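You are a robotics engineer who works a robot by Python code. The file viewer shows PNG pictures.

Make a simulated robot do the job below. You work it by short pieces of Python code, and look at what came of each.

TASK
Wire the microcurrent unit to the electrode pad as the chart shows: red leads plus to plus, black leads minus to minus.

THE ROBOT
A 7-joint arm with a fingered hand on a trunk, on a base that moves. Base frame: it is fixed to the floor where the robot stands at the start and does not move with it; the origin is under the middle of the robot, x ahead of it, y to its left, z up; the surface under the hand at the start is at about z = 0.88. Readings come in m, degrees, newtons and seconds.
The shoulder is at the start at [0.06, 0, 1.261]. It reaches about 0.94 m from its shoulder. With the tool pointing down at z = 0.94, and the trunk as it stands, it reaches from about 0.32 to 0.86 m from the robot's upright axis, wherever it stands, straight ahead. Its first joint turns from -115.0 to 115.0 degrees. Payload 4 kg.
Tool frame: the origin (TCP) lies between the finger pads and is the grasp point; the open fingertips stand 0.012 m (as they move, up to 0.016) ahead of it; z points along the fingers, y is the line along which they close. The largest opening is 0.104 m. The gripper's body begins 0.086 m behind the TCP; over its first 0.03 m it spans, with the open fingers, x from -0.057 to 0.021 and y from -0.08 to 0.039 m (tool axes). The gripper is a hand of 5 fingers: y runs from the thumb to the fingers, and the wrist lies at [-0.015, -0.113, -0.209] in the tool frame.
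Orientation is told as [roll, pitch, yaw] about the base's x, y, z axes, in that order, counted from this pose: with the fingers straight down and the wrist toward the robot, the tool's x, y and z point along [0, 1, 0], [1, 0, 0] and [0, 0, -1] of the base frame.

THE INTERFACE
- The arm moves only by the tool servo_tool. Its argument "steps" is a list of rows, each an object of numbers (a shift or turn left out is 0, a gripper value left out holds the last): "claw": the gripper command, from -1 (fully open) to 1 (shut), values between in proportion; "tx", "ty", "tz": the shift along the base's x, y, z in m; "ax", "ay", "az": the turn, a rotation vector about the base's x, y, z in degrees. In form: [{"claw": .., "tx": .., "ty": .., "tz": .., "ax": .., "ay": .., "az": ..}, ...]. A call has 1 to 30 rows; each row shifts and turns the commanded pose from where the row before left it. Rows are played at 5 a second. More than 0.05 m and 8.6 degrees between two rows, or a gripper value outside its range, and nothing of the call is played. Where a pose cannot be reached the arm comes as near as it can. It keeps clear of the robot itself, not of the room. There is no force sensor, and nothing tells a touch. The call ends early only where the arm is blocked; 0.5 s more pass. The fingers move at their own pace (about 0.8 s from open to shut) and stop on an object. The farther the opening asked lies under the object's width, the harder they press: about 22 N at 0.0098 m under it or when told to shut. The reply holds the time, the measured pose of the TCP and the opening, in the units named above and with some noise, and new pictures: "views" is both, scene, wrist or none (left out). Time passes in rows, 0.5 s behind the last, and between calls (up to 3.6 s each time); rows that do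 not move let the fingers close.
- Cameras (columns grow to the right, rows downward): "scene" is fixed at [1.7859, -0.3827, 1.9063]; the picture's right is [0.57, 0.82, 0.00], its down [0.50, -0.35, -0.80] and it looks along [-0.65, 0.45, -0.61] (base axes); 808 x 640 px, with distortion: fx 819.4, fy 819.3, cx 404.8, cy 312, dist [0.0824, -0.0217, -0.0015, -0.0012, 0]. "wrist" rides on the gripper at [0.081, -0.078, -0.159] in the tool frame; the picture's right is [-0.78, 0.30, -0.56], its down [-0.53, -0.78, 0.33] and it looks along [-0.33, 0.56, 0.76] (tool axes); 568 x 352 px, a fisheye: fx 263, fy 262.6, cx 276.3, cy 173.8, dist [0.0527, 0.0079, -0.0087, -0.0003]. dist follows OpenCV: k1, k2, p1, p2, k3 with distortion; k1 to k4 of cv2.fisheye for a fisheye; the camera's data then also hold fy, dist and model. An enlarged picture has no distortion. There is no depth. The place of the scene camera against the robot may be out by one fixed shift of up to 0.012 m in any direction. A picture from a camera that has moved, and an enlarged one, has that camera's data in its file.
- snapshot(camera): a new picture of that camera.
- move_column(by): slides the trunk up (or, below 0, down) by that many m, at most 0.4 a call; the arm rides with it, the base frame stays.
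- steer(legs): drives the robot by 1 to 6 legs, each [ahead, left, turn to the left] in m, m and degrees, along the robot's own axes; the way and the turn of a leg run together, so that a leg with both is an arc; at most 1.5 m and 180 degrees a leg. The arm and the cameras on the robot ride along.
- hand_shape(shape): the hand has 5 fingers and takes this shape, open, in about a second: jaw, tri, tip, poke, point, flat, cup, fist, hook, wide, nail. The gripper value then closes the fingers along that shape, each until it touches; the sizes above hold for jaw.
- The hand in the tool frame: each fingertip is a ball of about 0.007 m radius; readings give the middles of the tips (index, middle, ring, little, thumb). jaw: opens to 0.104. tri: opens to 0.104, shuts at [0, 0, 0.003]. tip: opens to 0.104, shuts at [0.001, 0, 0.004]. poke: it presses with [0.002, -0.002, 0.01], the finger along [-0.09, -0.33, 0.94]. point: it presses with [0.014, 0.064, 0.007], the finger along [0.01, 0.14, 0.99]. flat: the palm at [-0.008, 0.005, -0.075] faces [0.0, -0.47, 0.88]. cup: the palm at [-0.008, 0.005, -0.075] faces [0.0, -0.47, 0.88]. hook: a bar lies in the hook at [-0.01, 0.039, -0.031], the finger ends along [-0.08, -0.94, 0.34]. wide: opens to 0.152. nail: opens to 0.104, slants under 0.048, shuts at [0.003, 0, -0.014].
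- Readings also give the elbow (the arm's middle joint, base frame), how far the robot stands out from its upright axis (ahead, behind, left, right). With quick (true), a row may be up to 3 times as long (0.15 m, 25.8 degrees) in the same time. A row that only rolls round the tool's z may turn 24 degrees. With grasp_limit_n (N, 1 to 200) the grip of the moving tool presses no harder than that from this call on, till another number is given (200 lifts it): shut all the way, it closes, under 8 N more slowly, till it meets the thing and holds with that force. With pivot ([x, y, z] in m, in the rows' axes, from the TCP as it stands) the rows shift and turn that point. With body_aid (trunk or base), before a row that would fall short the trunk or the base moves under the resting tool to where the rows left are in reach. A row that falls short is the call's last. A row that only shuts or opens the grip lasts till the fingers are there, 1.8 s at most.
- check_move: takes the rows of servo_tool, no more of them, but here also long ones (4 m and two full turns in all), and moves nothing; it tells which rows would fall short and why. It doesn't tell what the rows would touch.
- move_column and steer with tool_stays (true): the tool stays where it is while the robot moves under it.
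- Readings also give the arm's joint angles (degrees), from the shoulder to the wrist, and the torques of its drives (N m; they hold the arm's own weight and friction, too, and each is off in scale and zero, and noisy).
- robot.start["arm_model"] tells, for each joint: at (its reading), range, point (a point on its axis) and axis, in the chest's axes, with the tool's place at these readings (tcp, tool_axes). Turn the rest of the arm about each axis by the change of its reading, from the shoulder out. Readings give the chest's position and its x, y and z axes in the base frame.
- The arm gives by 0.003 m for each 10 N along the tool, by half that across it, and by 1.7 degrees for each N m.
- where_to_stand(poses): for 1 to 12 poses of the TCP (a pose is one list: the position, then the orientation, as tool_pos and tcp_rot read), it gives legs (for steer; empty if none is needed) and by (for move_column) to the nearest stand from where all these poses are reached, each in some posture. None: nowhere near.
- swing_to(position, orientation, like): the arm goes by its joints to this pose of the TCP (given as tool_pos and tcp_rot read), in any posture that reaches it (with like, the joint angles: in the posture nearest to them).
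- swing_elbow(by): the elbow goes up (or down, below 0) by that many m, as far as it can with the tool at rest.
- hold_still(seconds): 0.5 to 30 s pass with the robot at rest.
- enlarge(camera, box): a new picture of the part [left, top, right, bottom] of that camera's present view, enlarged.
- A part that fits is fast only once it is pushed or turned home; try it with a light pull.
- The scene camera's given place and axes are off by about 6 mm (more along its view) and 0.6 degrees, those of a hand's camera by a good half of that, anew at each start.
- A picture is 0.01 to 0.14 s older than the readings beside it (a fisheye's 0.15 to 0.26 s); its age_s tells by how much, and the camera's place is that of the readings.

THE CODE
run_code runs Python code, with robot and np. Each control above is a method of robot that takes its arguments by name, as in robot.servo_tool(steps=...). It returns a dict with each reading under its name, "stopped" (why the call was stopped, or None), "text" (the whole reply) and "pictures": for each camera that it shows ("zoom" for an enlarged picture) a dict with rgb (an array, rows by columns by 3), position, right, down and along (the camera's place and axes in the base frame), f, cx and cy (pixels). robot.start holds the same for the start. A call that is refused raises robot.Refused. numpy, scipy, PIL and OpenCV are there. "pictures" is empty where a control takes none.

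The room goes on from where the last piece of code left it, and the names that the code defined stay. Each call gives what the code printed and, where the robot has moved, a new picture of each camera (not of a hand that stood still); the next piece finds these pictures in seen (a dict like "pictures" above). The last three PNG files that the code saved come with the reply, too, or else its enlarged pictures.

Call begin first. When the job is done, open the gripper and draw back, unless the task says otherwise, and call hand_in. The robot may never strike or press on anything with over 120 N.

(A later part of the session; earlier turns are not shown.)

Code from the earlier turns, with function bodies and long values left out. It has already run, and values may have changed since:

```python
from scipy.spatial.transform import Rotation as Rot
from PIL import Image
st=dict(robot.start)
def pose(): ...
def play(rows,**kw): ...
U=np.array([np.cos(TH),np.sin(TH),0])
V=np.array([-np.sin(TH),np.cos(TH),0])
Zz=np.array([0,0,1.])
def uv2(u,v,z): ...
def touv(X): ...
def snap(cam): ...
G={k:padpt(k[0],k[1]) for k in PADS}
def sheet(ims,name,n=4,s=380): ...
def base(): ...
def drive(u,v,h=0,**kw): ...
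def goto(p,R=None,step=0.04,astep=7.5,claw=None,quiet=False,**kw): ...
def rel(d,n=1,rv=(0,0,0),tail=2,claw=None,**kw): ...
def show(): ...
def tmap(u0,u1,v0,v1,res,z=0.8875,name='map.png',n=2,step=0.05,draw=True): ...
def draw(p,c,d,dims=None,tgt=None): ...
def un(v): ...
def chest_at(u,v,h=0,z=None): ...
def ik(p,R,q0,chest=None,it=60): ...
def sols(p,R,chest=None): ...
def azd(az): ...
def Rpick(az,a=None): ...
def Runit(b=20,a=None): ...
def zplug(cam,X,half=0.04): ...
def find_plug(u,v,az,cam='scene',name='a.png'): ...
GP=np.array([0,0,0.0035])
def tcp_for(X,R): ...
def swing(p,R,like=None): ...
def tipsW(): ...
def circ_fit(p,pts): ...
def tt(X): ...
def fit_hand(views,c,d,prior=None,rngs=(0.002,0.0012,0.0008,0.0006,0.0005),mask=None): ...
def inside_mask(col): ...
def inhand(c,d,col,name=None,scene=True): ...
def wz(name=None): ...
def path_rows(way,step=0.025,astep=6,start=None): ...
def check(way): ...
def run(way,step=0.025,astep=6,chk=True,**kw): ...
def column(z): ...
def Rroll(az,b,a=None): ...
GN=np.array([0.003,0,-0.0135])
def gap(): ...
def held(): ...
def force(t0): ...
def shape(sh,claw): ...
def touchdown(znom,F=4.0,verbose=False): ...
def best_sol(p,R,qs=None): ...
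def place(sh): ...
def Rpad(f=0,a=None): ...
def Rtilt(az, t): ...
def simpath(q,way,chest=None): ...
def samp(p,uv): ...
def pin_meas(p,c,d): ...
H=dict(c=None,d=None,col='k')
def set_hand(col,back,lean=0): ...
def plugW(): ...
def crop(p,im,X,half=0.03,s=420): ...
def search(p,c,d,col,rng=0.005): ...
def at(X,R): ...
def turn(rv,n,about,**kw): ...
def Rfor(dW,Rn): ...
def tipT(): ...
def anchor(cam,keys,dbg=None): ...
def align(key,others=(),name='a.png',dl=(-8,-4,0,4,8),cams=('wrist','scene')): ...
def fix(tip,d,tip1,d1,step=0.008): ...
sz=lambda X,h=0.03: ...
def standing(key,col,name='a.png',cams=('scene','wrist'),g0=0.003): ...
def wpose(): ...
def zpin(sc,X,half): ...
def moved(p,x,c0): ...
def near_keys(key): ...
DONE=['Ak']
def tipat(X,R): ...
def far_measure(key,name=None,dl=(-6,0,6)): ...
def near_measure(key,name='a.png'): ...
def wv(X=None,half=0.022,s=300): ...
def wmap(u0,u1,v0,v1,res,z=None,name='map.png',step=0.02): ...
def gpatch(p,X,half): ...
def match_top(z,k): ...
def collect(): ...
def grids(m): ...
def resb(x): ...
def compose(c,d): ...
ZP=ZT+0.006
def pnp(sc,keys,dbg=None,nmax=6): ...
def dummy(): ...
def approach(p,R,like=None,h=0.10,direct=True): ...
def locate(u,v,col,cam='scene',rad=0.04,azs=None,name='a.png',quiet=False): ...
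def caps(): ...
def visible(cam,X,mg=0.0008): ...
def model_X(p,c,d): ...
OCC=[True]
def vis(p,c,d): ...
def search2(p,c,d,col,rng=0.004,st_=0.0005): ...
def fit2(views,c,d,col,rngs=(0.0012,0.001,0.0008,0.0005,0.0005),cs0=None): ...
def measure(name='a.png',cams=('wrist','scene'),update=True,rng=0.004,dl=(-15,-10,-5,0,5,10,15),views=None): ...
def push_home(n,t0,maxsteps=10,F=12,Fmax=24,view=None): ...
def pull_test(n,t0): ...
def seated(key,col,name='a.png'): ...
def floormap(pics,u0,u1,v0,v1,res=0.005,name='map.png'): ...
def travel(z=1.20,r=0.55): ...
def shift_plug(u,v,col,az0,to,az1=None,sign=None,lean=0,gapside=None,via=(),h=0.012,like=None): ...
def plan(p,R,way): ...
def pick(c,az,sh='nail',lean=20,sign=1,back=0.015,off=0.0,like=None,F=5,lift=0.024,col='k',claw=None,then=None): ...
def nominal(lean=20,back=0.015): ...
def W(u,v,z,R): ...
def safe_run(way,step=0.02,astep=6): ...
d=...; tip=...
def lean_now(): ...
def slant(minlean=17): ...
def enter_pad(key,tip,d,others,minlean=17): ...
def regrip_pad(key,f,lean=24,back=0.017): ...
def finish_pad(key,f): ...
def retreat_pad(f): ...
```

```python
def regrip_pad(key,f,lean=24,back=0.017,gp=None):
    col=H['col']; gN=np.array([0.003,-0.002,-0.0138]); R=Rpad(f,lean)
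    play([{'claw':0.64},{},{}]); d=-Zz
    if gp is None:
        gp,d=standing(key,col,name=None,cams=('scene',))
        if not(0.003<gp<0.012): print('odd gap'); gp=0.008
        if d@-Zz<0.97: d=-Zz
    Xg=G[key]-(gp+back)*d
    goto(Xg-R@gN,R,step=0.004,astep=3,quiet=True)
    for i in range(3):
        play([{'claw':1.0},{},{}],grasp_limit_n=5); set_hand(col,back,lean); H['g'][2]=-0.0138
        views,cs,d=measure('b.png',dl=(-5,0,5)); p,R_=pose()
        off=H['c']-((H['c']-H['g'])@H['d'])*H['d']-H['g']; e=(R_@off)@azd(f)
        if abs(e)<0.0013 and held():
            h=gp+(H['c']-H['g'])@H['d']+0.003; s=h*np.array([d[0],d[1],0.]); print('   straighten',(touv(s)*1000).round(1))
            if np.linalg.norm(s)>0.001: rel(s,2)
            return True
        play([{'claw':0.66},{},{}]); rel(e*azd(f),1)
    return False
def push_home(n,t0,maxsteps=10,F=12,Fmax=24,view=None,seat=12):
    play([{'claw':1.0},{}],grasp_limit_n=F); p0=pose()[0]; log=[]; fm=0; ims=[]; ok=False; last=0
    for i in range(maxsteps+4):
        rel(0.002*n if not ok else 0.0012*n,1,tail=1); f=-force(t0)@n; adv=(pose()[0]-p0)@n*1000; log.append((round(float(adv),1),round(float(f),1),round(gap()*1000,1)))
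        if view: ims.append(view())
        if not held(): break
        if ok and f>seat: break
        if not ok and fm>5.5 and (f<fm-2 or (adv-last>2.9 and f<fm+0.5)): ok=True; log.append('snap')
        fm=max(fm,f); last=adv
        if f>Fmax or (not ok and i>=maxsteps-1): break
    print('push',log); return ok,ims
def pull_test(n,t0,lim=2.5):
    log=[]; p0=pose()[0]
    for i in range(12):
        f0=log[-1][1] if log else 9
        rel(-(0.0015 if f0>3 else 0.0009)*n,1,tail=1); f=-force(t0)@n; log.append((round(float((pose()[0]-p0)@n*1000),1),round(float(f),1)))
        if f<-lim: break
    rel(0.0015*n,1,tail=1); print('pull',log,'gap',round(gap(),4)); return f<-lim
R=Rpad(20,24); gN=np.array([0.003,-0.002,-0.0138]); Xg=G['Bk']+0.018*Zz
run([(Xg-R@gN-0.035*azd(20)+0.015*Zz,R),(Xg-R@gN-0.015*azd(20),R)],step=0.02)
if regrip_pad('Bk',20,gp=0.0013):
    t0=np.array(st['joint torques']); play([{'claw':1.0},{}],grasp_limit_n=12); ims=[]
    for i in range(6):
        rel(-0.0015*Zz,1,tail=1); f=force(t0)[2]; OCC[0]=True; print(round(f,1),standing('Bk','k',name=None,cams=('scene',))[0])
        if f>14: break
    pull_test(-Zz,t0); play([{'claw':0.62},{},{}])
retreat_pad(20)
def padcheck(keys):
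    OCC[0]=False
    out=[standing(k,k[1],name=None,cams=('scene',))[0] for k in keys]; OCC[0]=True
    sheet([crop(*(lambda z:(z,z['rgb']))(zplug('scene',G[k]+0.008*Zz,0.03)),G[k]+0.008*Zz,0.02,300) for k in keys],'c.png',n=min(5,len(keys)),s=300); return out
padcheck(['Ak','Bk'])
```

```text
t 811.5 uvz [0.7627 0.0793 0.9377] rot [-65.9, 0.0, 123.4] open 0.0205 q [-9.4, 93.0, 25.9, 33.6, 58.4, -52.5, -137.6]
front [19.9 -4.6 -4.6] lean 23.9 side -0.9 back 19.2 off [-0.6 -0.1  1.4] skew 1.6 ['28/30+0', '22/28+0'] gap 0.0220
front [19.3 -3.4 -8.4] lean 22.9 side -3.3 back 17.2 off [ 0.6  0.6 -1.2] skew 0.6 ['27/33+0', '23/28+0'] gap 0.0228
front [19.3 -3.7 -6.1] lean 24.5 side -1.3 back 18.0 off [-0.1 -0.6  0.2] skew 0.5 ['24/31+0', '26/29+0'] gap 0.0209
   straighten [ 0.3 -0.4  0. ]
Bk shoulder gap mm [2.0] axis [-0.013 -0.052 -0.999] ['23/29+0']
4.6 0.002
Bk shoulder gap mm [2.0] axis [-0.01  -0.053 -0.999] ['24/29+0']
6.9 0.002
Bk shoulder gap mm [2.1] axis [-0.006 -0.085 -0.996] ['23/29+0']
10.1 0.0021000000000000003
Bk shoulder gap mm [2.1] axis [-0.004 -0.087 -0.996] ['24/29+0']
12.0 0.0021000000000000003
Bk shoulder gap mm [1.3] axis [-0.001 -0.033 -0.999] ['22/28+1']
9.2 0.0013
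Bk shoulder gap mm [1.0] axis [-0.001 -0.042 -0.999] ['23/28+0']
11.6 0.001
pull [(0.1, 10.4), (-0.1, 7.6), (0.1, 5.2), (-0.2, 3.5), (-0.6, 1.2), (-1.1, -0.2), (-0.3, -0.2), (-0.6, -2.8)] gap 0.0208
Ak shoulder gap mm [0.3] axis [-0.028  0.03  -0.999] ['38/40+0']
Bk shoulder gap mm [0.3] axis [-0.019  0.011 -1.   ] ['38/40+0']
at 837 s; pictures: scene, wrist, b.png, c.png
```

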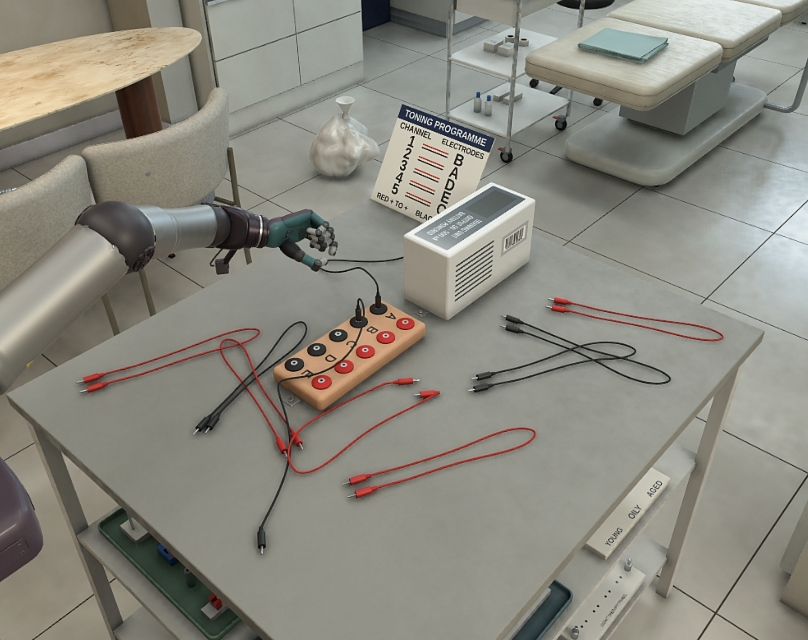

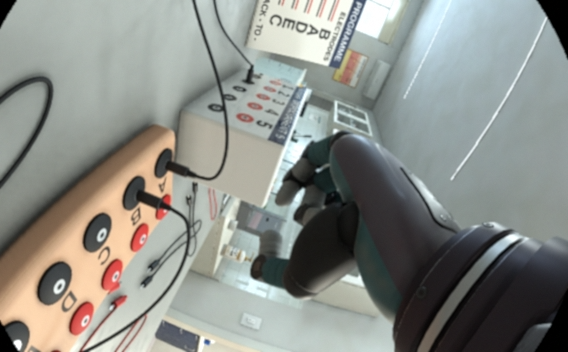

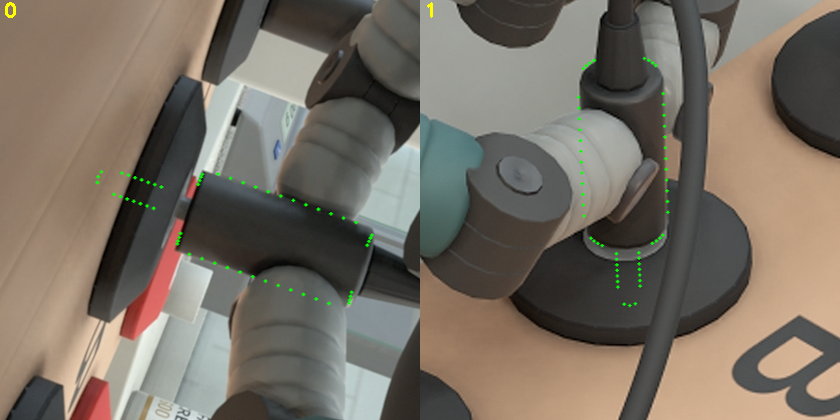

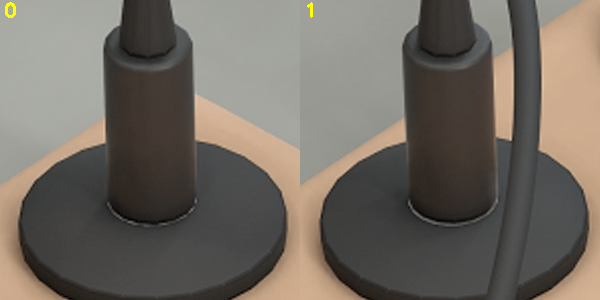

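```python
DONE.append('Bk')
c,az,sc=locate(0.985,-0.385,'k',rad=0.04,name=None)
nominal(); R1=Rpick(0,20)
way=[W(0.93,-0.33,1.0,Rpick(az/2,20)),W(0.80,-0.26,1.15,R1),W(0.60,-0.24,1.10,R1)]
ok=sc>0.9 and pick(c,az,'nail',20,then=way)
if ok: ok=safe_run(way); Image.fromarray(wz()['rgb']).resize((300,300)).save('a.png')
```

```text
scene plug mid [ 0.9889 -0.3697] az -38.1 score 1.28 err 0.13
plan 0 [  40.   74.   29.   81.  -32.   77. -133.] [ -17.   67.   27.   44.  -17.  113. -135.] 2 0.0 1.38
plan -16 [ 50.  81.  45.  81. 132. -85.  56.] [ -10.   72.   50.   44.  146. -115.   53.] 0 0.015 1.34
t 844.4 uvz [ 0.9885 -0.3697  1.181 ] rot [19.8, -0.1, -114.7] open 0.0208 q [45.3, 38.4, 37.0, 85.0, -17.2, 105.5, -139.2]
t 846.3 uvz [ 0.9885 -0.3704  0.9708] rot [20.2, 0.2, -114.6] open 0.0208 q [40.4, 60.4, 29.6, 87.2, -26.0, 82.7, -135.0]
t 848.0 uvz [ 0.9715 -0.3542  0.918 ] rot [20.2, 0.1, -114.6] open 0.0216 q [36.6, 68.4, 28.2, 82.1, -27.1, 79.6, -133.2]
scene plug mid [ 0.9888 -0.3697] az -37.9 score 1.29 err 0.17
wrist plug mid [ 0.989  -0.3698] az -38.4 score 1.23 err 0.15
t 849.5 uvz [ 0.9871 -0.3699  0.889 ] rot [19.7, -0.2, -114.8] open 0.0216 q [38.4, 71.2, 26.5, 82.1, -28.8, 76.8, -135.3]
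touch [(0.8756, np.float64(-0.4)), (0.8746, np.float64(-0.6)), (0.874, np.float64(-0.9)), (0.8724, np.float64(3.9)), (0.8721, np.float64(6.8))]
gap 0.0241 0.0234 open 0.0087
t 865.0 uvz [ 0.6017 -0.2388  1.0874] rot [20.2, 0.0, -76.1] open 0.0087 q [-13.0, 70.0, 41.3, 44.3, -27.5, 115.1, -130.5]
at 865 s; pictures: scene, wrist, w.png, a.png
```

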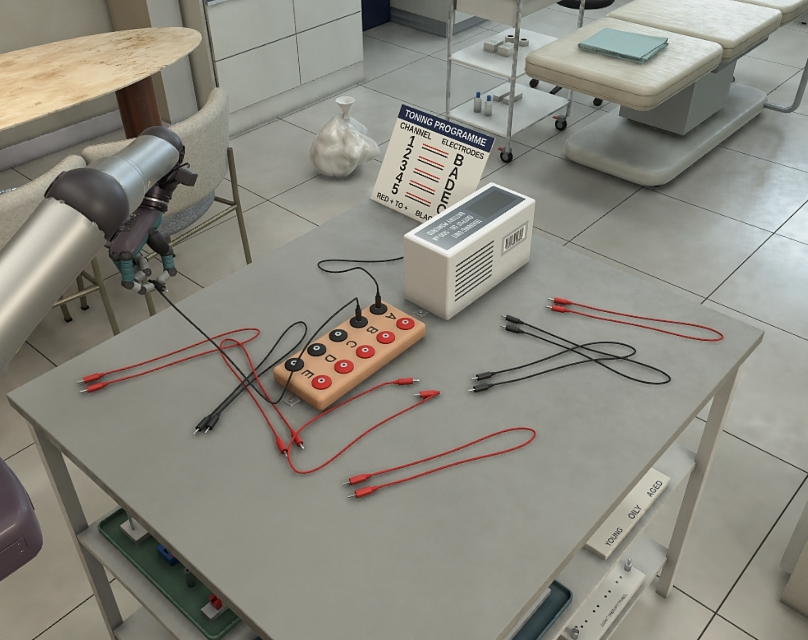

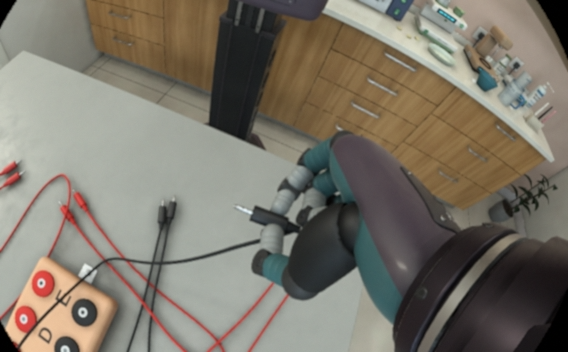

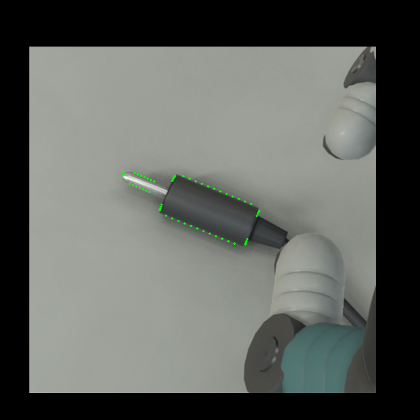

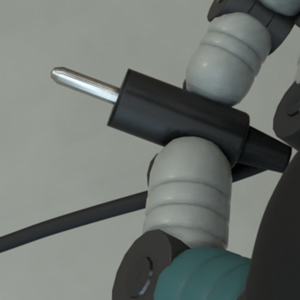

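```python
show()
```

```text
ray (p, u, v)
onz (p, u, v, z=0.88)
proj (p, X)
tri (rays)
rpy2R (r)
R2rpy (R)
upd (r)
pose ()
rows_to (p1, R1, p0=None, R0_=None, step=0.04, astep=7.5, claw=None)
play (rows, **kw)
show ()
goto (p, R=None, step=0.04, astep=7.5, claw=None, quiet=False, **kw)
zoom (cam, box, name=None)
zoomat (cam, P, X, half, name=None)
ortho (pics, x0, x1, y0, y1, res, z=0.883)
grid (im, x1, y1, res, step=0.1)
mosaic ()
still (n=4)
uv2 (u, v, z)
touv (X)
settle (t=0.5)
snap (cam)
zbox (cam, P, Xs, margin=12, name=None, minh=20)
padpt (col, row, z=0.925)
unitpt (ch, row)
calview (p, rpy, unit=True, pad=True)
sheet (ims, name, n=4, s=380)
patch (p, X, e1, e2, half=0.016, res=0.0002)
ring (p, X, e1, e2, search=0.008, r0=0.0058, dbg=None)
sp (i, u, v)
detect_all (views, G, search=0.008)
corr (p, c=None)
bundle (views, obs, G, verbose=True)
toolview (name, plane, ext=(-0.16, 0.16, -0.28, 0.04), res=0.0004, off=0)
Rt (x, z)
base ()
look (X, ms=40, mw=60, sn='a.png', wn='b.png')
rel (d, n=1, rv=(0, 0, 0), tail=2, claw=None, **kw)
arc (c_uz, deg, n, turn=True)
fitchart (ob, x0=None)
f_ (x, y)
arc2 (c, axis, deg, n)
tmap (u0, u1, v0, v1, res, z=0.8875, name='map.png', n=2, step=0.05, draw=True)
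model_pts (p, c, d, dims=None, parts='bfpr', smin=-1)
edges (p, uv, n, rng)
draw (p, c, d, dims=None, tgt=None)
fit_free (p, c, d)
un (v)
rodr (a, t)
fk (q, chest=None)
chest_at (u, v, h=0, z=None)
ik (p, R, q0, chest=None, it=60)
sols (p, R, chest=None)
azd (az)
Rplug (d, up, a=None)
Rpick (az, a=None)
Rpad (f=0, a=None)
Runit (b=20, a=None)
fit_table (views, c, az, rngs=(0.003, 0.002, 0.0012, 0.0008, 0.0006))
zplug (cam, X, half=0.04)
find_plug (u, v, az, cam='scene', name='a.png')
tcp_for (X, R)
swing (p, R, like=None)
tipsW ()
circ_fit (p, pts)
tt (X)
fit_hand (views, c, d, prior=None, rngs=(0.002, 0.0012, 0.0008, 0.0006, 0.0005), mask=None)
inside_mask (col)
inhand (c, d, col, name=None, scene=True)
wz (name=None)
path_rows (way, step=0.025, astep=6, start=None)
check (way)
run (way, step=0.025, astep=6, chk=True, **kw)
column (z)
Rroll (az, b, a=None)
gap ()
held ()
force (t0)
shape (sh, claw)
touchdown (znom, F=4.0, verbose=False)
best_sol (p, R, qs=None)
approach (p, R, like=None, h=0.1, direct=True)
pick (c, az, sh='nail', lean=20, sign=1, back=0.015, off=0.0, like=None, F=5, lift=0.024, col='k', claw=None, then=None)
place (sh)
Rtilt (az, t)
simpath (q, way, chest=None)
samp (p, uv)
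pin_meas (p, c, d)
fit2 (views, c, d, col, rngs=(0.0012, 0.001, 0.0008, 0.0005, 0.0005), cs0=None)
set_hand (col, back, lean=0)
plugW ()
crop (p, im, X, half=0.03, s=420)
search (p, c, d, col, rng=0.005)
measure (name='a.png', cams=('wrist', 'scene'), update=True, rng=0.004, dl=(-15, -10, -5, 0, 5, 10, 15), views=None)
at (X, R)
turn (rv, n, about, **kw)
Rfor (dW, Rn)
tipT ()
search2 (p, c, d, col, rng=0.004, st_=0.0005)
anchor (cam, keys, dbg=None)
align (key, others=(), name='a.png', dl=(-8, -4, 0, 4, 8), cams=('wrist', 'scene'))
fix (tip, d, tip1, d1, step=0.008)
sz (X, h=0.03)
standing (key, col, name='a.png', cams=('scene', 'wrist'), g0=0.003)
wpose ()
zpin (sc, X, half)
moved (p, x, c0)
pnp (sc, keys, dbg=None, nmax=6)
near_keys (key)
tipat (X, R)
far_measure (key, name=None, dl=(-6, 0, 6))
near_measure (key, name='a.png')
wv (X=None, half=0.022, s=300)
wmap (u0, u1, v0, v1, res, z=None, name='map.png', step=0.02)
gpatch (p, X, half)
match_top (z, k)
collect ()
grids (m)
resb (x)
compose (c, d)
dummy ()
locate (u, v, col, cam='scene', rad=0.04, azs=None, name='a.png', quiet=False)
caps ()
visible (cam, X, mg=0.0008)
_mp (p, c, d, dims=None, parts='bfpr', smin=-1)
model_X (p, c, d)
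vis (p, c, d)
push_home (n, t0, maxsteps=10, F=12, Fmax=24, view=None, seat=12)
pull_test (n, t0, lim=2.5)
seated (key, col, name='a.png')
floormap (pics, u0, u1, v0, v1, res=0.005, name='map.png')
travel (z=1.2, r=0.55)
shift_plug (u, v, col, az0, to, az1=None, sign=None, lean=0, gapside=None, via=(), h=0.012, like=None)
plan (p, R, way)
nominal (lean=20, back=0.015)
W (u, v, z, R)
safe_run (way, step=0.02, astep=6)
lean_now ()
slant (minlean=17)
enter_pad (key, tip, d, others, minlean=17)
regrip_pad (key, f, lean=24, back=0.017, gp=None)
finish_pad (key, f)
retreat_pad (f)
padcheck (keys)
t 865.0 uvz [ 0.6017 -0.2388  1.0874] rot [20.2, 0.0, -76.1] open 0.0087 q [-13.0, 70.0, 41.3, 44.3, -27.5, 115.1, -130.5]
at 865 s; pictures: none, as the robot has not moved
```

```python
s=snap('scene'); Image.fromarray(s['rgb']).save('s.png')
tmap(0.40,1.36,-0.46,0.62,0.0012,n=3)
w=snap('wrist'); Image.fromarray(w['rgb']).save('w.png')
```

```text
at 865 s; pictures: s.png, map.png, w.png
```

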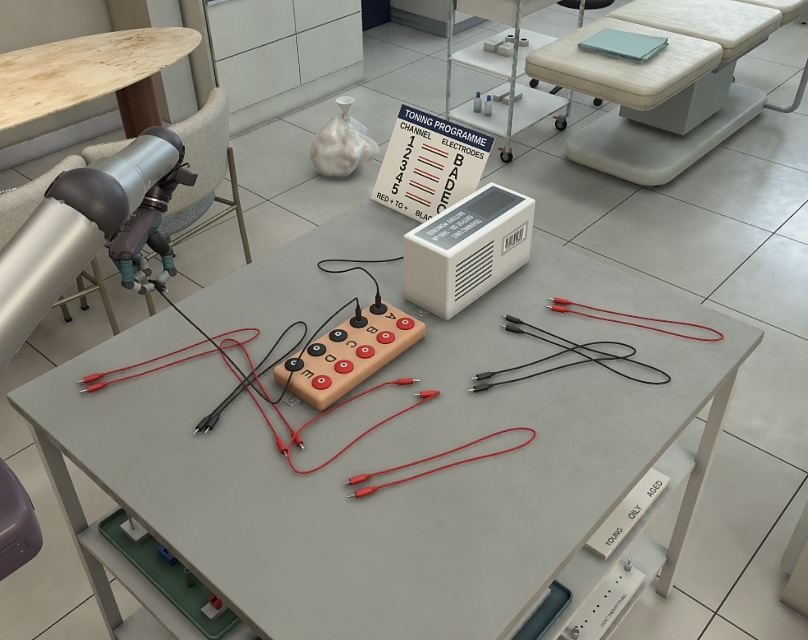

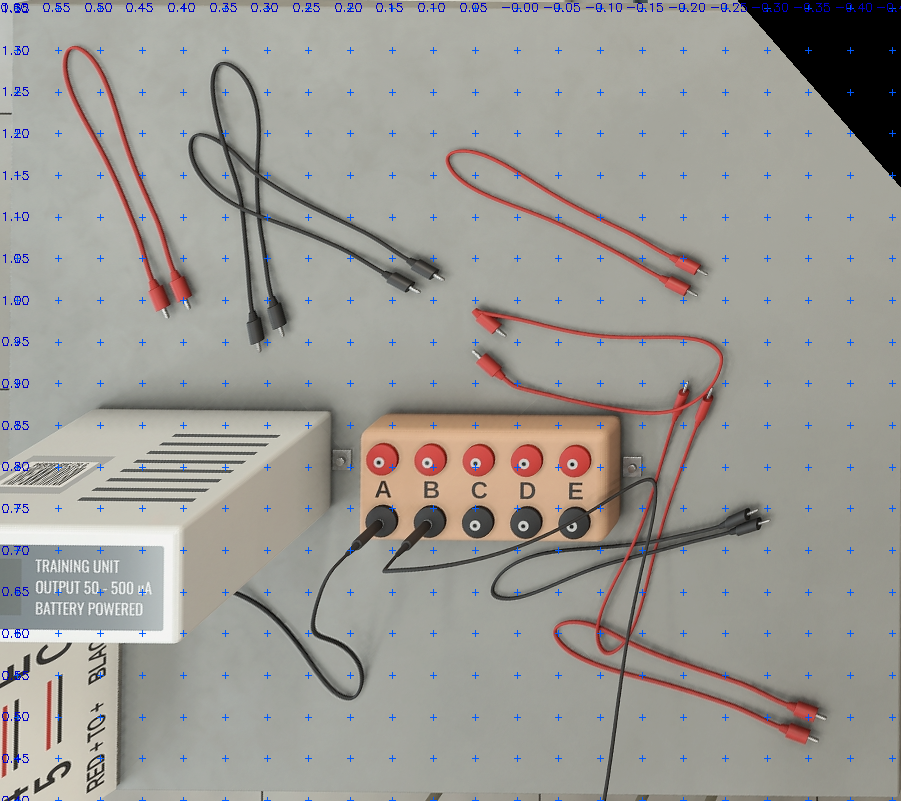

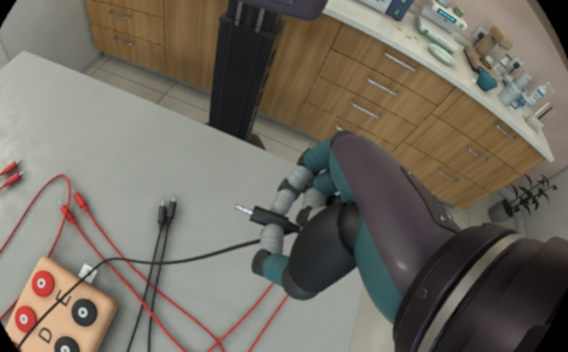

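```python
Ru=Runit(20,20)
pu=tipat(G['1k']+0.012*U,Ru)
for b in [(0.095,0.167,0),(0.095,0.3,0),(0.1,0.0,0),(0.1,-0.1,20),(0.1,0.45,0)]:
    print(b,[(np.round(q).tolist(),round(m),round(e,2)) for q,m,e in sols(pu,Ru,chest_at(*b))])
q=np.array(st['joint angles']); p,R=pose()
p1=uv2(0.56,-0.17,1.06)
for az0,az1 in [(0,0),(30,30),(60,0),(90,0)]:
    q=np.array(st['joint angles'])
    q,w,e,ez=simpath(q,[(p1,Rpick(az0,20))]); print('az',az0,q,w,e,ez)
    pts=[(0.82,-0.757,90),(0.82,-0.79,90),(0.26,-0.79,90),(0.26,-0.79,60),(0.08,-0.61,45),(0.09,-0.2,10),(0.095,0.167,0)]
    for i in range(len(pts)-1):
        for s in np.linspace(0,1,7)[1:]:
            b=np.array(pts[i])*(1-s)+np.array(pts[i+1])*s
            a=az0+(az1-az0)*(90-b[2])/90
            q,e,P=ik(p1,Rpick(a,20),q,chest_at(*b),it=25)
        print('   ',pts[i+1],np.round(q),round(e,3),round(P[3][2],2))
```

```text
(0.095, 0.167, 0) [([-55.0, 81.0, -44.0, 56.0, 25.0, 51.0, 129.0], 43, np.float64(1.3)), ([-19.0, 78.0, 35.0, 56.0, 111.0, -65.0, -13.0], 50, np.float64(1.32)), ([-63.0, 93.0, -72.0, 56.0, -120.0, -61.0, -64.0], 44, np.float64(1.23))]
(0.095, 0.3, 0) [([-47.0, 73.0, -40.0, 76.0, 23.0, 35.0, 115.0], 57, np.float64(1.35)), ([-6.0, 69.0, 28.0, 76.0, 110.0, -52.0, -12.0], 54, np.float64(1.38)), ([-58.0, 86.0, -63.0, 76.0, -121.0, -46.0, -84.0], 43, np.float64(1.28))]
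(0.1, 0.0, 0) []
(0.1, -0.1, 20) []
(0.1, 0.45, 0) [([-31.0, 67.0, -34.0, 87.0, 23.0, 22.0, 98.0], 65, np.float64(1.39)), ([7.0, 63.0, 22.0, 87.0, 106.0, -39.0, -17.0], 58, np.float64(1.41)), ([-42.0, 77.0, -53.0, 87.0, -119.0, -32.0, -106.0], 45, np.float64(1.33))]
az 0 [ -32.   98.   24.    2.  -22.  115. -149.] 0 0.194 1.2
    (0.82, -0.79, 90) [ -32.  105.   18.    2.  -17.  115. -152.] 0.273 1.16
    (0.26, -0.79, 90) [  18.   89.   31.    2.  -60.  115. -172.] 0.153 1.26
    (0.26, -0.79, 60) [ -14.   89.   35.    2.  -63.  115. -172.] 0.142 1.26
    (0.08, -0.61, 45) [  12.   73.   56.   55.  -80.  108. -172.] 0.08 1.35
    (0.09, -0.2, 10) [  33.   45.   55.  120.  -84.   78. -172.] 0.056 1.5
    (0.095, 0.167, 0) [   4.   40.  -39.  112. -141.    0. -150.] 0.0 1.52
az 30 [ -33.   89.   19.    2.  -36.  115. -172.] 0 0.116 1.25
    (0.82, -0.79, 90) [ -35.   99.   16.    2.  -37.  115. -172.] 0.161 1.19
    (0.26, -0.79, 90) [  35.   74.   53.   50.  -84.  102. -172.] 0.154 1.35
    (0.26, -0.79, 60) [   2.   74.   53.   49.  -83.  104. -172.] 0.141 1.34
    (0.08, -0.61, 45) [  19.   63.   52.   78.  -86.   89. -172.] 0.16 1.41
    (0.09, -0.2, 10) [  -2.   24.    3.  131.  -97.   32. -172.] 0.098 1.57
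    (0.095, 0.167, 0) [  61.   35.   18.  112. -164.    6. -172.] 0.04 1.53
az 60 [ -22.   74.   46.   44.  -67.  110. -172.] 0 0.05 1.34
    (0.82, -0.79, 90) [ -24.   80.   52.   31.  -76.  114. -172.] 0.094 1.31
    (0.26, -0.79, 90) [  43.   63.   48.   74.  -88.   80. -172.] 0.224 1.41
    (0.26, -0.79, 60) [   5.   71.   53.   59.  -85.   98. -172.] 0.162 1.36
    (0.08, -0.61, 45) [  19.   63.   52.   78.  -86.   89. -172.] 0.16 1.41
    (0.09, -0.2, 10) [  32.   41.   52.  123.  -86.   71. -172.] 0.076 1.51
    (0.095, 0.167, 0) [   4.   40.  -39.  112. -142.    0. -149.] 0.0 1.52
az 90 [ -12.   68.   56.   69.  -84.   99. -172.] 0 0.119 1.37
    (0.82, -0.79, 90) [ -14.   70.   53.   62.  -85.   98. -172.] 0.15 1.37
    (0.26, -0.79, 90) [  46.   51.   34.   89.  -90.   47. -172.] 0.311 1.47
    (0.26, -0.79, 60) [  10.   63.   48.   74.  -87.   82. -172.] 0.212 1.41
    (0.08, -0.61, 45) [  21.   56.   47.   87.  -88.   75. -172.] 0.202 1.44
    (0.09, -0.2, 10) [  31.   38.   48.  124.  -87.   66. -172.] 0.085 1.52
    (0.095, 0.167, 0) [   4.   40.  -39.  112. -142.    0. -149.] 0.0 1.52
at 865 s; pictures: none, as the robot has not moved
```

```python
q=np.array(st['joint angles'])
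for az in (-20,-40,-60,-80):
    Rk=Rpick(az,20)
    way=[W(0.61,-0.24,1.05,Rk),W(0.61,-0.22,0.93,Rk),W(0.635,-0.27,ZP+0.004,Rk)]
    print(az,simpath(q,way),check(way))
    for b in [(0.095,0.0,0),(0.095,0.167,0)]:
        ch=chest_at(*b); p0=W(0.635,-0.27,ZP,Rk)[0]
        for qq,m,e in sols(p0,Rk,ch):
            print('    ',b,np.round(qq),round(m),simpath(qq,[W(0.6,-0.2,1.02,Rk),W(0.6,0.1,1.02,Rpick(0,20)),(tipat(uv2(0.615,0.33,0.93),Ru),Ru)],ch))
print(ZP,GN,GP,H)
```

```text
-20 (array([ -11.,   83.,   24.,   52.,  -12.,   88., -125.]), 5, np.float64(0.0), np.float64(1.26)) True
     (0.095, 0.0, 0) [-18.  83. -49.  90.  28.  16.  98.] 62 (array([-75.,  71., -44.,  84.,  27.,  42., 134.]), 37, np.float64(0.0), np.float64(1.35))
     (0.095, 0.0, 0) [ 18.  67.   1.  90.  96. -39.  -5.] 62 (array([-26.,  66.,  31.,  84., 113., -59.,  10.]), 40, np.float64(0.0), np.float64(1.39))
     (0.095, 0.0, 0) [  5.  68. -16.  90. -68.  27. 169.] 3 (array([-75.,  71., -43.,  84.,  26.,  42., 134.]), 17, np.float64(0.0), np.float64(1.36))
     (0.095, 0.0, 0) [ -24.   92.  -61.   90. -119.  -24. -105.] 45 (array([ -84.,   83.,  -62.,   84., -126.,  -51.,  -62.]), 28, np.float64(0.0), np.float64(1.29))
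     (0.095, 0.167, 0) [  8.  84. -47.  72.  24.  15.  85.] 70 (array([-63.,  63., -40., 106.,  31.,  21., 112.]), 35, np.float64(0.0), np.float64(1.35))
     (0.095, 0.167, 0) [ 38.  73.   5.  72.  95. -34. -27.] 69 (array([-11.,  56.,  23., 106., 102., -43.,  13.]), 35, np.float64(0.0), np.float64(1.42))
     (0.095, 0.167, 0) [ 27.  74. -12.  72. -66.  24. 148.] 24 (array([-61.,  62., -38., 106.,  26.,  20., 116.]), 29, np.float64(0.0), np.float64(1.41))
     (0.095, 0.167, 0) [ 12.  81. -38.  72.  -5.  14. 107.] 65 (array([-62.,  62., -39., 106.,  29.,  20., 114.]), 35, np.float64(0.0), np.float64(1.37))
     (0.095, 0.167, 0) [   2.   93.  -61.   72. -120.  -22. -118.] 44 (array([ -72.,   72.,  -53.,  106., -120.,  -30.,  -89.]), 35, np.float64(0.0), np.float64(1.3))
-40 (array([  -6.,   82.,   24.,   55.,   -2.,   81., -114.]), 8, np.float64(0.0), np.float64(1.27)) True
     (0.095, 0.0, 0) [-18.  86. -52.  80.  23.  37. 120.] 52 (array([-75.,  71., -44.,  84.,  26.,  42., 134.]), 37, np.float64(0.0), np.float64(1.33))
     (0.095, 0.0, 0) [ 25.  71.  14.  80. 106. -58.  -5.] 57 (array([-26.,  66.,  31.,  84., 113., -59.,  10.]), 44, np.float64(0.0), np.float64(1.39))
     (0.095, 0.0, 0) [ -25.  101.  -72.   80. -123.  -48.  -79.] 41 (array([ -84.,   83.,  -62.,   84., -126.,  -51.,  -62.]), 28, np.float64(0.0), np.float64(1.23))
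     (0.095, 0.167, 0) [  7.  89. -51.  62.  16.  36. 113.] 59 (array([-62.,  62., -39., 106.,  28.,  20., 114.]), 35, np.float64(0.0), np.float64(1.32))
     (0.095, 0.167, 0) [ 40.  78.  16.  62. 103. -55. -25.] 60 (array([-11.,  56.,  24., 106., 102., -44.,  14.]), 35, np.float64(0.0), np.float64(1.39))
     (0.095, 0.167, 0) [ 15.  82. -33.  62. -16.  36. 130.] 42 (array([-62.,  62., -38., 106.,  27.,  20., 115.]), 35, np.float64(0.0), np.float64(1.36))
     (0.095, 0.167, 0) [  -0.  104.  -78.   62. -120.  -46.  -87.] 44 (array([ -72.,   72.,  -53.,  106., -120.,  -30.,  -89.]), 35, np.float64(0.0), np.float64(1.22))
-60 (array([  -1.,   78.,   21.,   62.,    9.,   70., -107.]), 5, np.float64(0.0), np.float64(1.3)) True
     (0.095, 0.0, 0) [-14.  90. -56.  67.  26.  58. 134.] 38 (array([-75.,  71., -44.,  84.,  26.,  42., 134.]), 37, np.float64(0.0), np.float64(1.3))
     (0.095, 0.0, 0) [ 28.  77.  23.  67. 114. -74.  -1.] 41 (array([-26.,  66.,  31.,  84., 112., -60.,  10.]), 35, np.float64(0.0), np.float64(1.39))
     (0.095, 0.0, 0) [ -20.  103.  -77.   67. -126.  -68.  -58.] 38 (array([ -84.,   83.,  -62.,   84., -126.,  -51.,  -62.]), 28, np.float64(0.0), np.float64(1.21))
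     (0.095, 0.167, 0) [ 11.  94. -55.  46.  19.  59. 129.] 43 (array([-62.,  62., -39., 106.,  28.,  20., 115.]), 35, np.float64(0.0), np.float64(1.29))
     (0.095, 0.167, 0) [ 40.  86.  25.  46. 108. -73. -21.] 42 (array([-10.,  56.,  25., 106., 101., -45.,  14.]), 35, np.float64(0.0), np.float64(1.35))
     (0.095, 0.167, 0) [   6.  107.  -87.   46. -122.  -68.  -63.] 42 (array([ -72.,   72.,  -53.,  106., -120.,  -30.,  -89.]), 35, np.float64(0.0), np.float64(1.19))
-80 (array([   3.,   74.,   19.,   72.,   21.,   57., -101.]), 5, np.float64(0.0), np.float64(1.34)) True
     (0.095, 0.0, 0) [ -7.  94. -60.  53.  33.  78. 148.] 24 (array([-75.,  71., -44.,  84.,  26.,  42., 134.]), 27, np.float64(0.0), np.float64(1.28))
     (0.095, 0.0, 0) [ 30.  84.  30.  53. 119. -87.   6.] 28 (array([-26.,  66.,  31.,  84., 112., -60.,  10.]), 24, np.float64(0.0), np.float64(1.35))
     (0.095, 0.0, 0) [ -11.  103.  -77.   53. -128.  -84.  -39.] 31 (array([ -84.,   83.,  -62.,   84., -126.,  -51.,  -62.]), 27, np.float64(0.0), np.float64(1.22))
     (0.095, 0.167, 0) [ 22. 101. -59.  19.  24.  85. 146.] 17 (array([-62.,  62., -39., 106.,  28.,  20., 114.]), 32, np.float64(0.0), np.float64(1.26))
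     (0.095, 0.167, 0) [ 36.  98.  36.  19. 106. -91. -20.] 17 (array([-10.,  56.,  25., 106., 101., -45.,  14.]), 24, np.float64(0.0), np.float64(1.3))
     (0.095, 0.167, 0) [  20.  106.  -94.   19. -121.  -89.  -38.] 17 (array([ -72.,   72.,  -53.,  106., -120.,  -30.,  -89.]), 29, np.float64(0.0), np.float64(1.18))
0.8867 [ 0.003   0.     -0.0135] [0.     0.     0.0035] {'c': array([ 0.0168, -0.0036, -0.0074]), 'd': array([0.9397, 0.    , 0.342 ]), 'col': 'k', 'g': array([ 0.003 , -0.0036, -0.0135]), 'dist': np.float64(0.18738033779055455)}
at 865 s; pictures: scene, wrist
```

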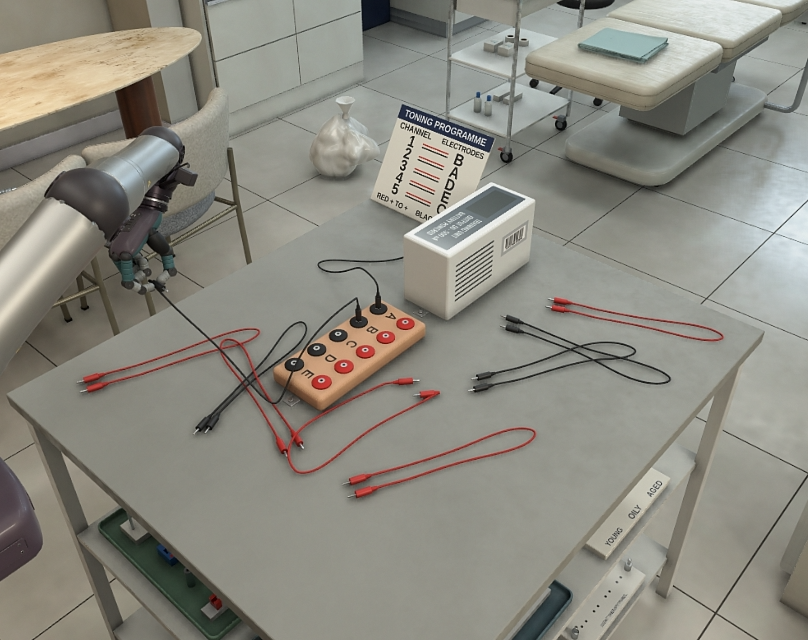

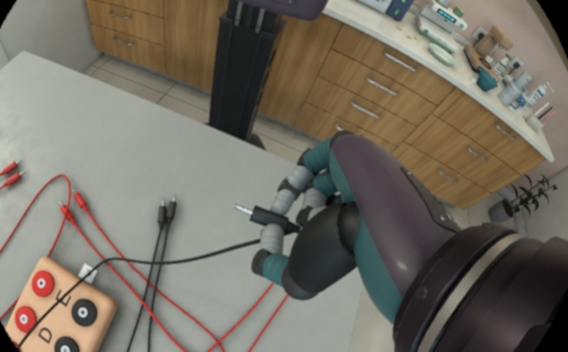

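```python
Rk=Rpick(-65,20)
way=[W(0.61,-0.24,1.05,Rk),W(0.615,-0.26,0.93,Rk),W(0.64,-0.335,ZP+0.008,Rk)]
print(simpath(np.array(st['joint angles']),way))
if safe_run(way):
    place('nail'); rel(0.12*Zz,4); show()
    tmap(0.42,0.95,-0.46,0.25,0.0008,n=2)
```

```text
(array([   2.,   71.,   22.,   82.,   13.,   57., -107.]), 5, np.float64(0.0), np.float64(1.34))
t 871.7 uvz [ 0.6391 -0.3381  0.8816] rot [20.2, 0.0, -141.6] open 0.0087 q [11.8, 75.8, 36.4, 82.2, -6.0, 56.0, -94.6]
t 876.7 uvz [ 0.6384 -0.3381  1.0471] rot [20.1, 0.1, -141.8] open 0.0214 q [16.0, 55.1, 43.2, 89.2, 1.0, 67.6, -88.7]
at 877 s; pictures: scene, wrist, map.png
```

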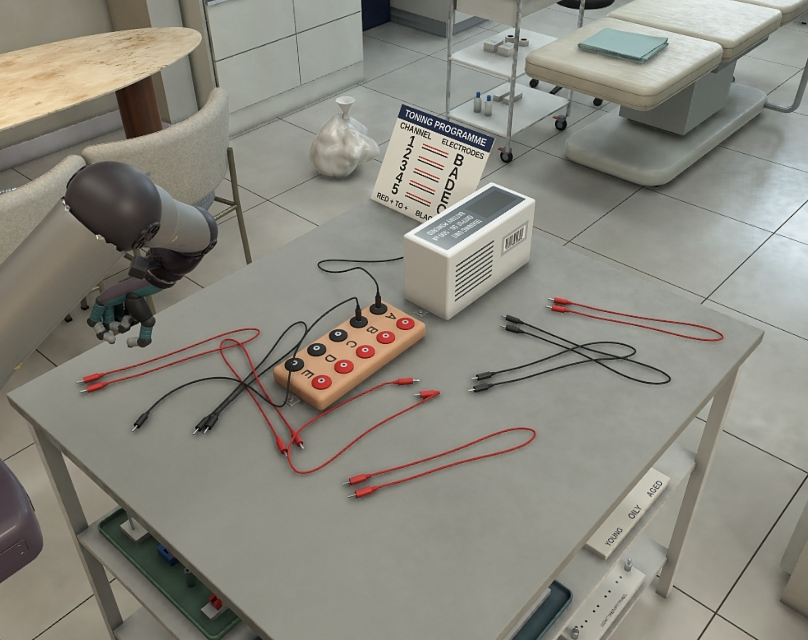

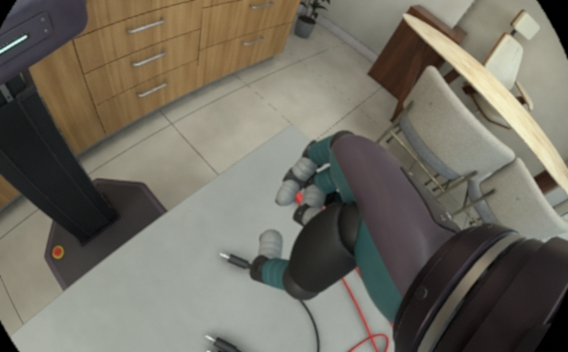

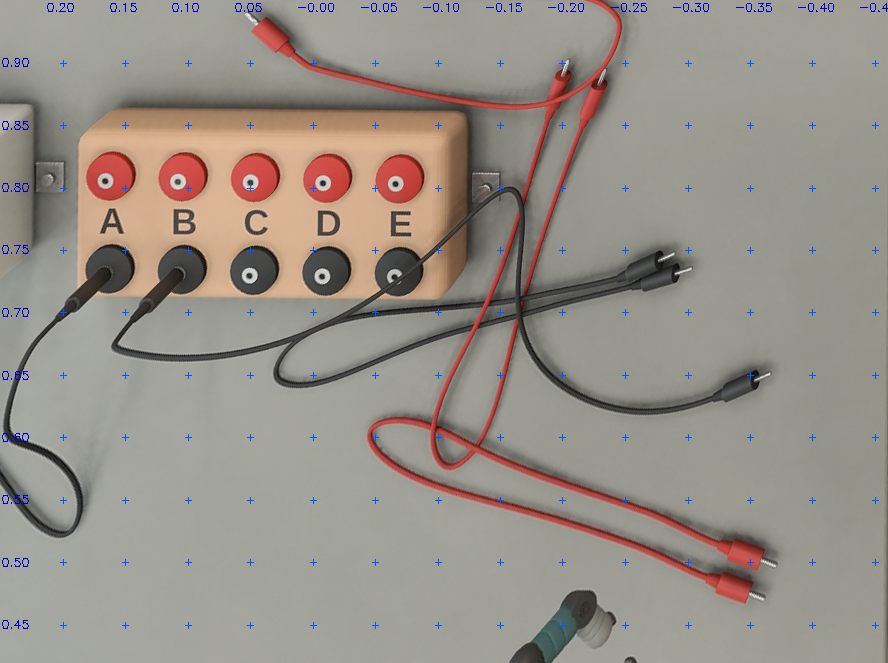

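```python
def R2N(v=0.0):
    travel(); drive(base()[0],-0.80,90); drive(0.06,-0.80,90); drive(0.06,-0.80,0); drive(0.095,v,0)
def N2R(u=0.82):
    travel(); drive(0.06,-0.80,90); drive(u,-0.79,90); drive(u,-0.76,90)
R2N(-0.05); show()
c,az,sc=locate(0.645,-0.345,'k',rad=0.02,azs=np.arange(-100,-30,6))
```

```text
t 880.8 uvz [ 0.8177 -0.2058  1.1989] rot [-0.1, 0.3, 103.8] open 0.0215 q [5.3, 13.0, 3.1, 107.5, 1.5, 22.8, -3.5]
base [ 0.821 -0.8   90.5  ] out [0.615, 0.276, 0.276, 0.276]
base [ 0.067 -0.805 90.6  ] out [0.615, 0.276, 0.276, 0.276]
base [ 0.057 -0.8   -1.2  ] out [0.615, 0.276, 0.276, 0.276]
base [ 0.098 -0.045  0.   ] out [0.615, 0.276, 0.276, 0.276]
t 895.7 uvz [ 0.65   -0.0458  1.2009] rot [-0.2, 0.2, 13.4] open 0.0215 q [5.2, 13.0, 3.1, 107.5, 1.5, 22.8, -3.5]
scene plug mid [ 0.6412 -0.3419] az -66.0 score 1.29 err 0.12
at 896 s; pictures: scene, wrist, a.png
```

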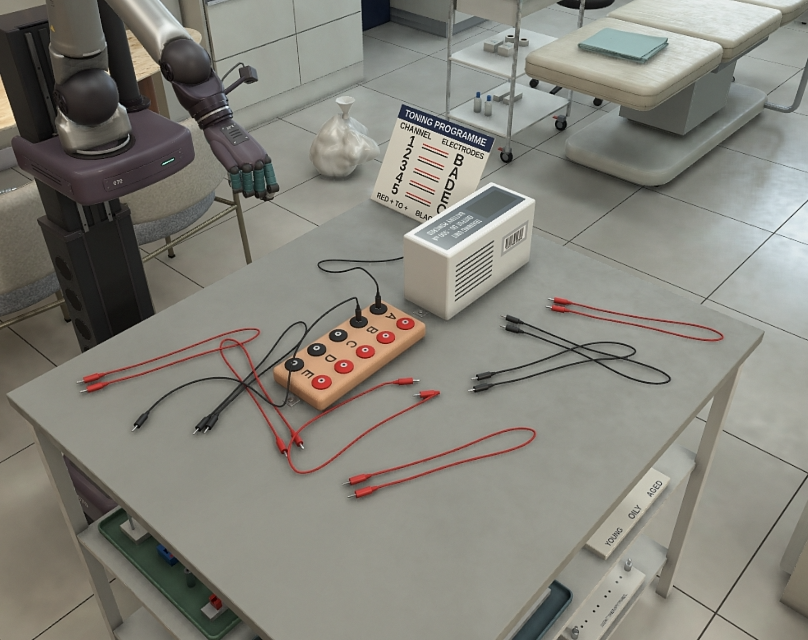

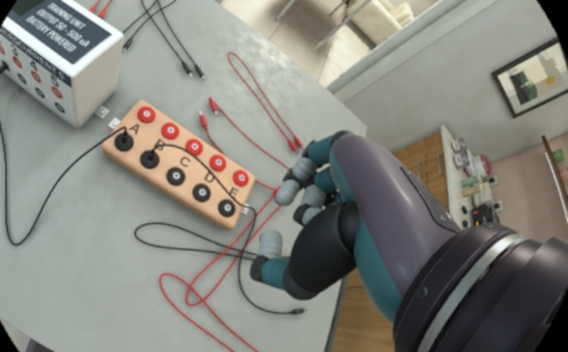

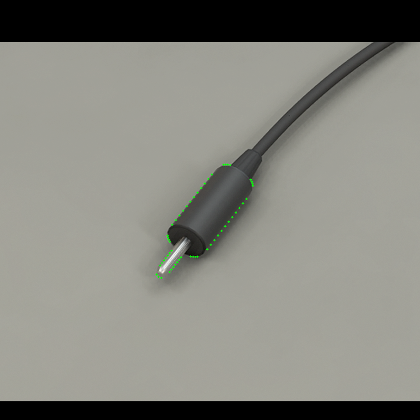

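```python
def goodq(c,az,seed=[20,72,15,75,108,-62,-5],lean=20):
    R=Rpick(az,lean); q,e,P=ik(c-0.015*azd(az)-R@GN,R,np.array(seed,float),it=80); print('q',np.round(q),round(e,4),round(P[3][2],2)); return q
ok=pick(c,az,like=goodq(c,az))
if ok:
    ok=safe_run([W(0.63,-0.31,0.96,Rpick(az,20)),W(0.58,-0.12,1.0,Rpick(-10,20)),W(0.57,-0.02,1.0,Rpick(0,20))])
print(ok,gap())
```

```text
q [ 31.  81.  26.  60. 114. -79.  -2.] 0.0 1.3
t 900.9 uvz [ 0.6408 -0.3411  1.1796] rot [19.8, 0.1, -142.7] open 0.0215 q [31.3, 47.8, 26.2, 64.3, 127.0, -97.4, -20.7]
t 902.8 uvz [ 0.6409 -0.3431  0.9739] rot [20.0, -0.1, -142.3] open 0.0215 q [29.8, 66.9, 22.6, 66.7, 121.4, -81.5, -6.9]
t 904.7 uvz [ 0.6305 -0.3176  0.9187] rot [20.0, -0.1, -142.3] open 0.0215 q [27.9, 71.5, 22.0, 68.8, 120.1, -77.9, -0.8]
scene plug mid [ 0.6412 -0.3421] az -65.8 score 1.30 err 0.13
wrist plug mid [ 0.6393 -0.3422] az -66.8 score 1.21 err 0.13
t 906.5 uvz [ 0.6406 -0.3435  0.8862] rot [20.0, 0.0, -142.8] open 0.0215 q [28.3, 77.6, 21.1, 60.9, 119.2, -77.5, -3.7]
touch [(0.876, np.float64(-0.5)), (0.8754, np.float64(-0.4)), (0.8752, np.float64(0.4)), (0.873, np.float64(0.3)), (0.8729, np.float64(4.0)), (0.8727, np.float64(6.2))]
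gap 0.0214 0.022 open 0.0075
t 921.3 uvz [ 0.5717 -0.023   0.9881] rot [20.1, -0.2, -76.5] open 0.0075 q [5.3, 47.5, 32.2, 117.8, 94.3, -64.4, 6.9]
True 0.022
at 921 s; pictures: scene, wrist, w.png
```

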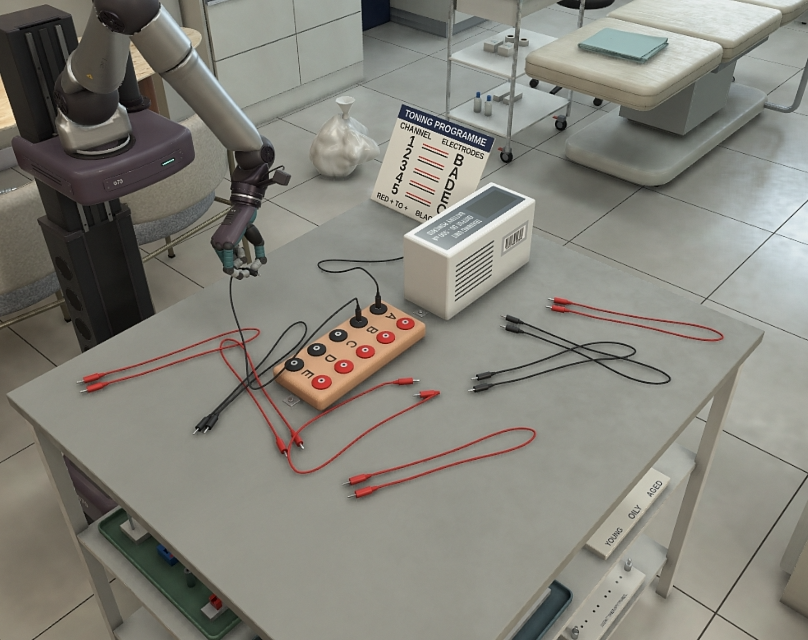

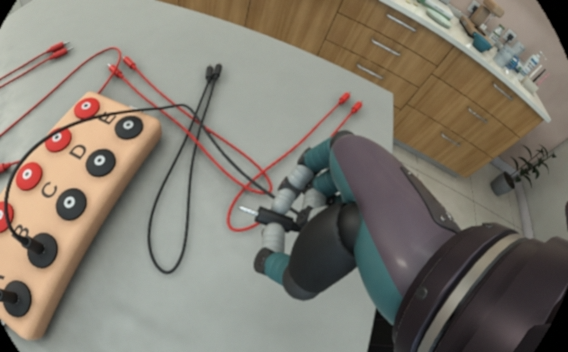

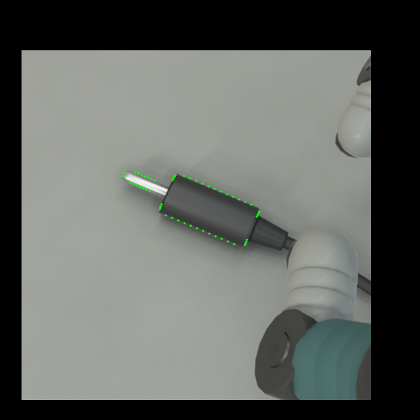

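```python
drive(0.095,0.25,0); print(gap())
Ru=Runit(20,20)
ok=safe_run([(tipat(uv2(0.615,0.33,0.97),Ru),Ru),(tipat(uv2(0.615,0.33,0.935),Ru),Ru)])
tip,d=far_measure('1k','a.png',dl=(-20,-15,-10,-5,0,5,10))
print(touv(tip),touv(d))
```

```text
base [0.094 0.252 0.1  ] out [0.485, 0.276, 0.276, 0.276]
0.0201
t 926.4 uvz [0.5886 0.3321 0.9226] rot [20.0, 19.9, -76.4] open 0.0076 q [9.9, 55.9, 33.1, 113.9, 87.0, -46.7, 13.4]
front [15.7 -2.4 -8.7] lean 17.0 side -3.1 back 13.5 off [-0.2  1.1  0.9] skew 0.3 ['23/32+7', '24/33+7'] gap 0.0231
   pnp 1k 2r 3k 3r 4k 4r rot [0.13 0.14 0.07] shift [-1.4  0.8 -0.1] res 0.05
   dist 187.1 skew 0.2 front [15.5 -2.1 -8.1]
[0.613  0.3309 0.9362] [0.9972 0.0345 0.067 ]
at 926 s; pictures: scene, wrist, a.png
```

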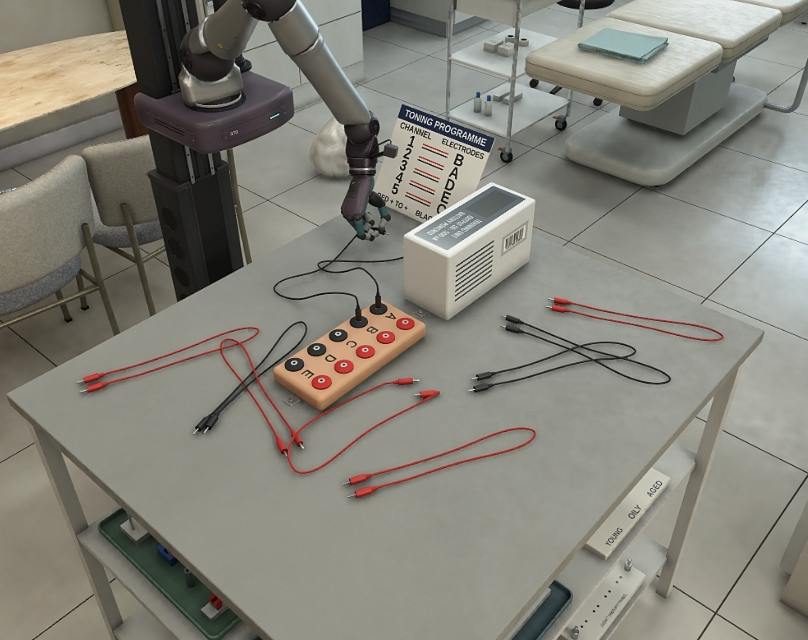

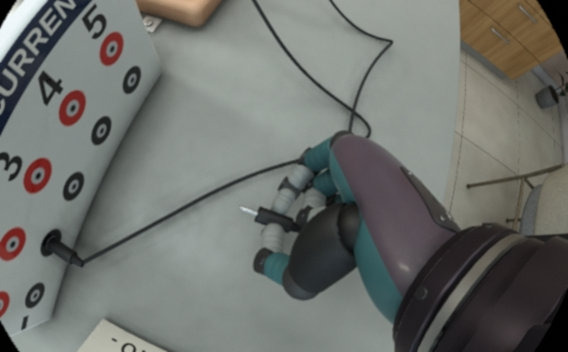

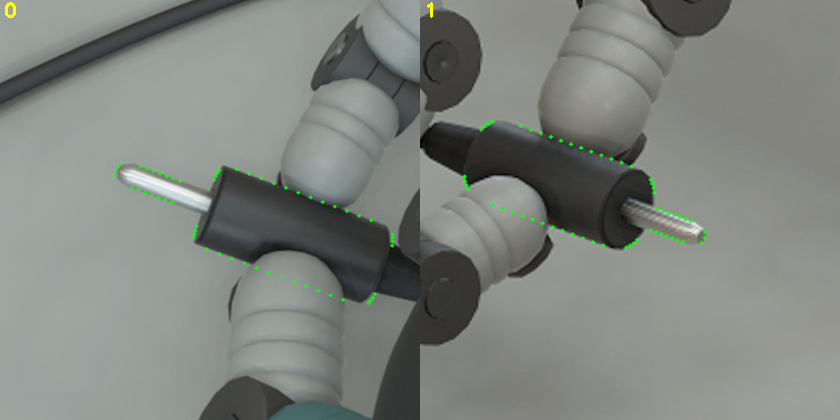

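```python
c,d=plugW()
ims=[]
for cam in ('scene','wrist'):
    X=c-0.015*U-0.01*V+0.015*Zz
    z=zplug(cam,X,0.085); z2=dict(z)
    for dv in (-0.052,0.052):
        z2['rgb']=draw(z2,c+dv*V,U)
    ims.append(crop(z,z2['rgb'],X,0.08,600))
sheet(ims,'a.png',n=2,s=600)
print(st['fingertips'])
```

```text
[[0.0039, 0.0088, -0.0141], [-0.0074, -0.0044, -0.053], [-0.0254, -0.0056, -0.0607], [-0.0369, -0.0064, -0.0667], [0.0033, -0.0143, -0.0153]]
at 926 s; pictures: a.png
```

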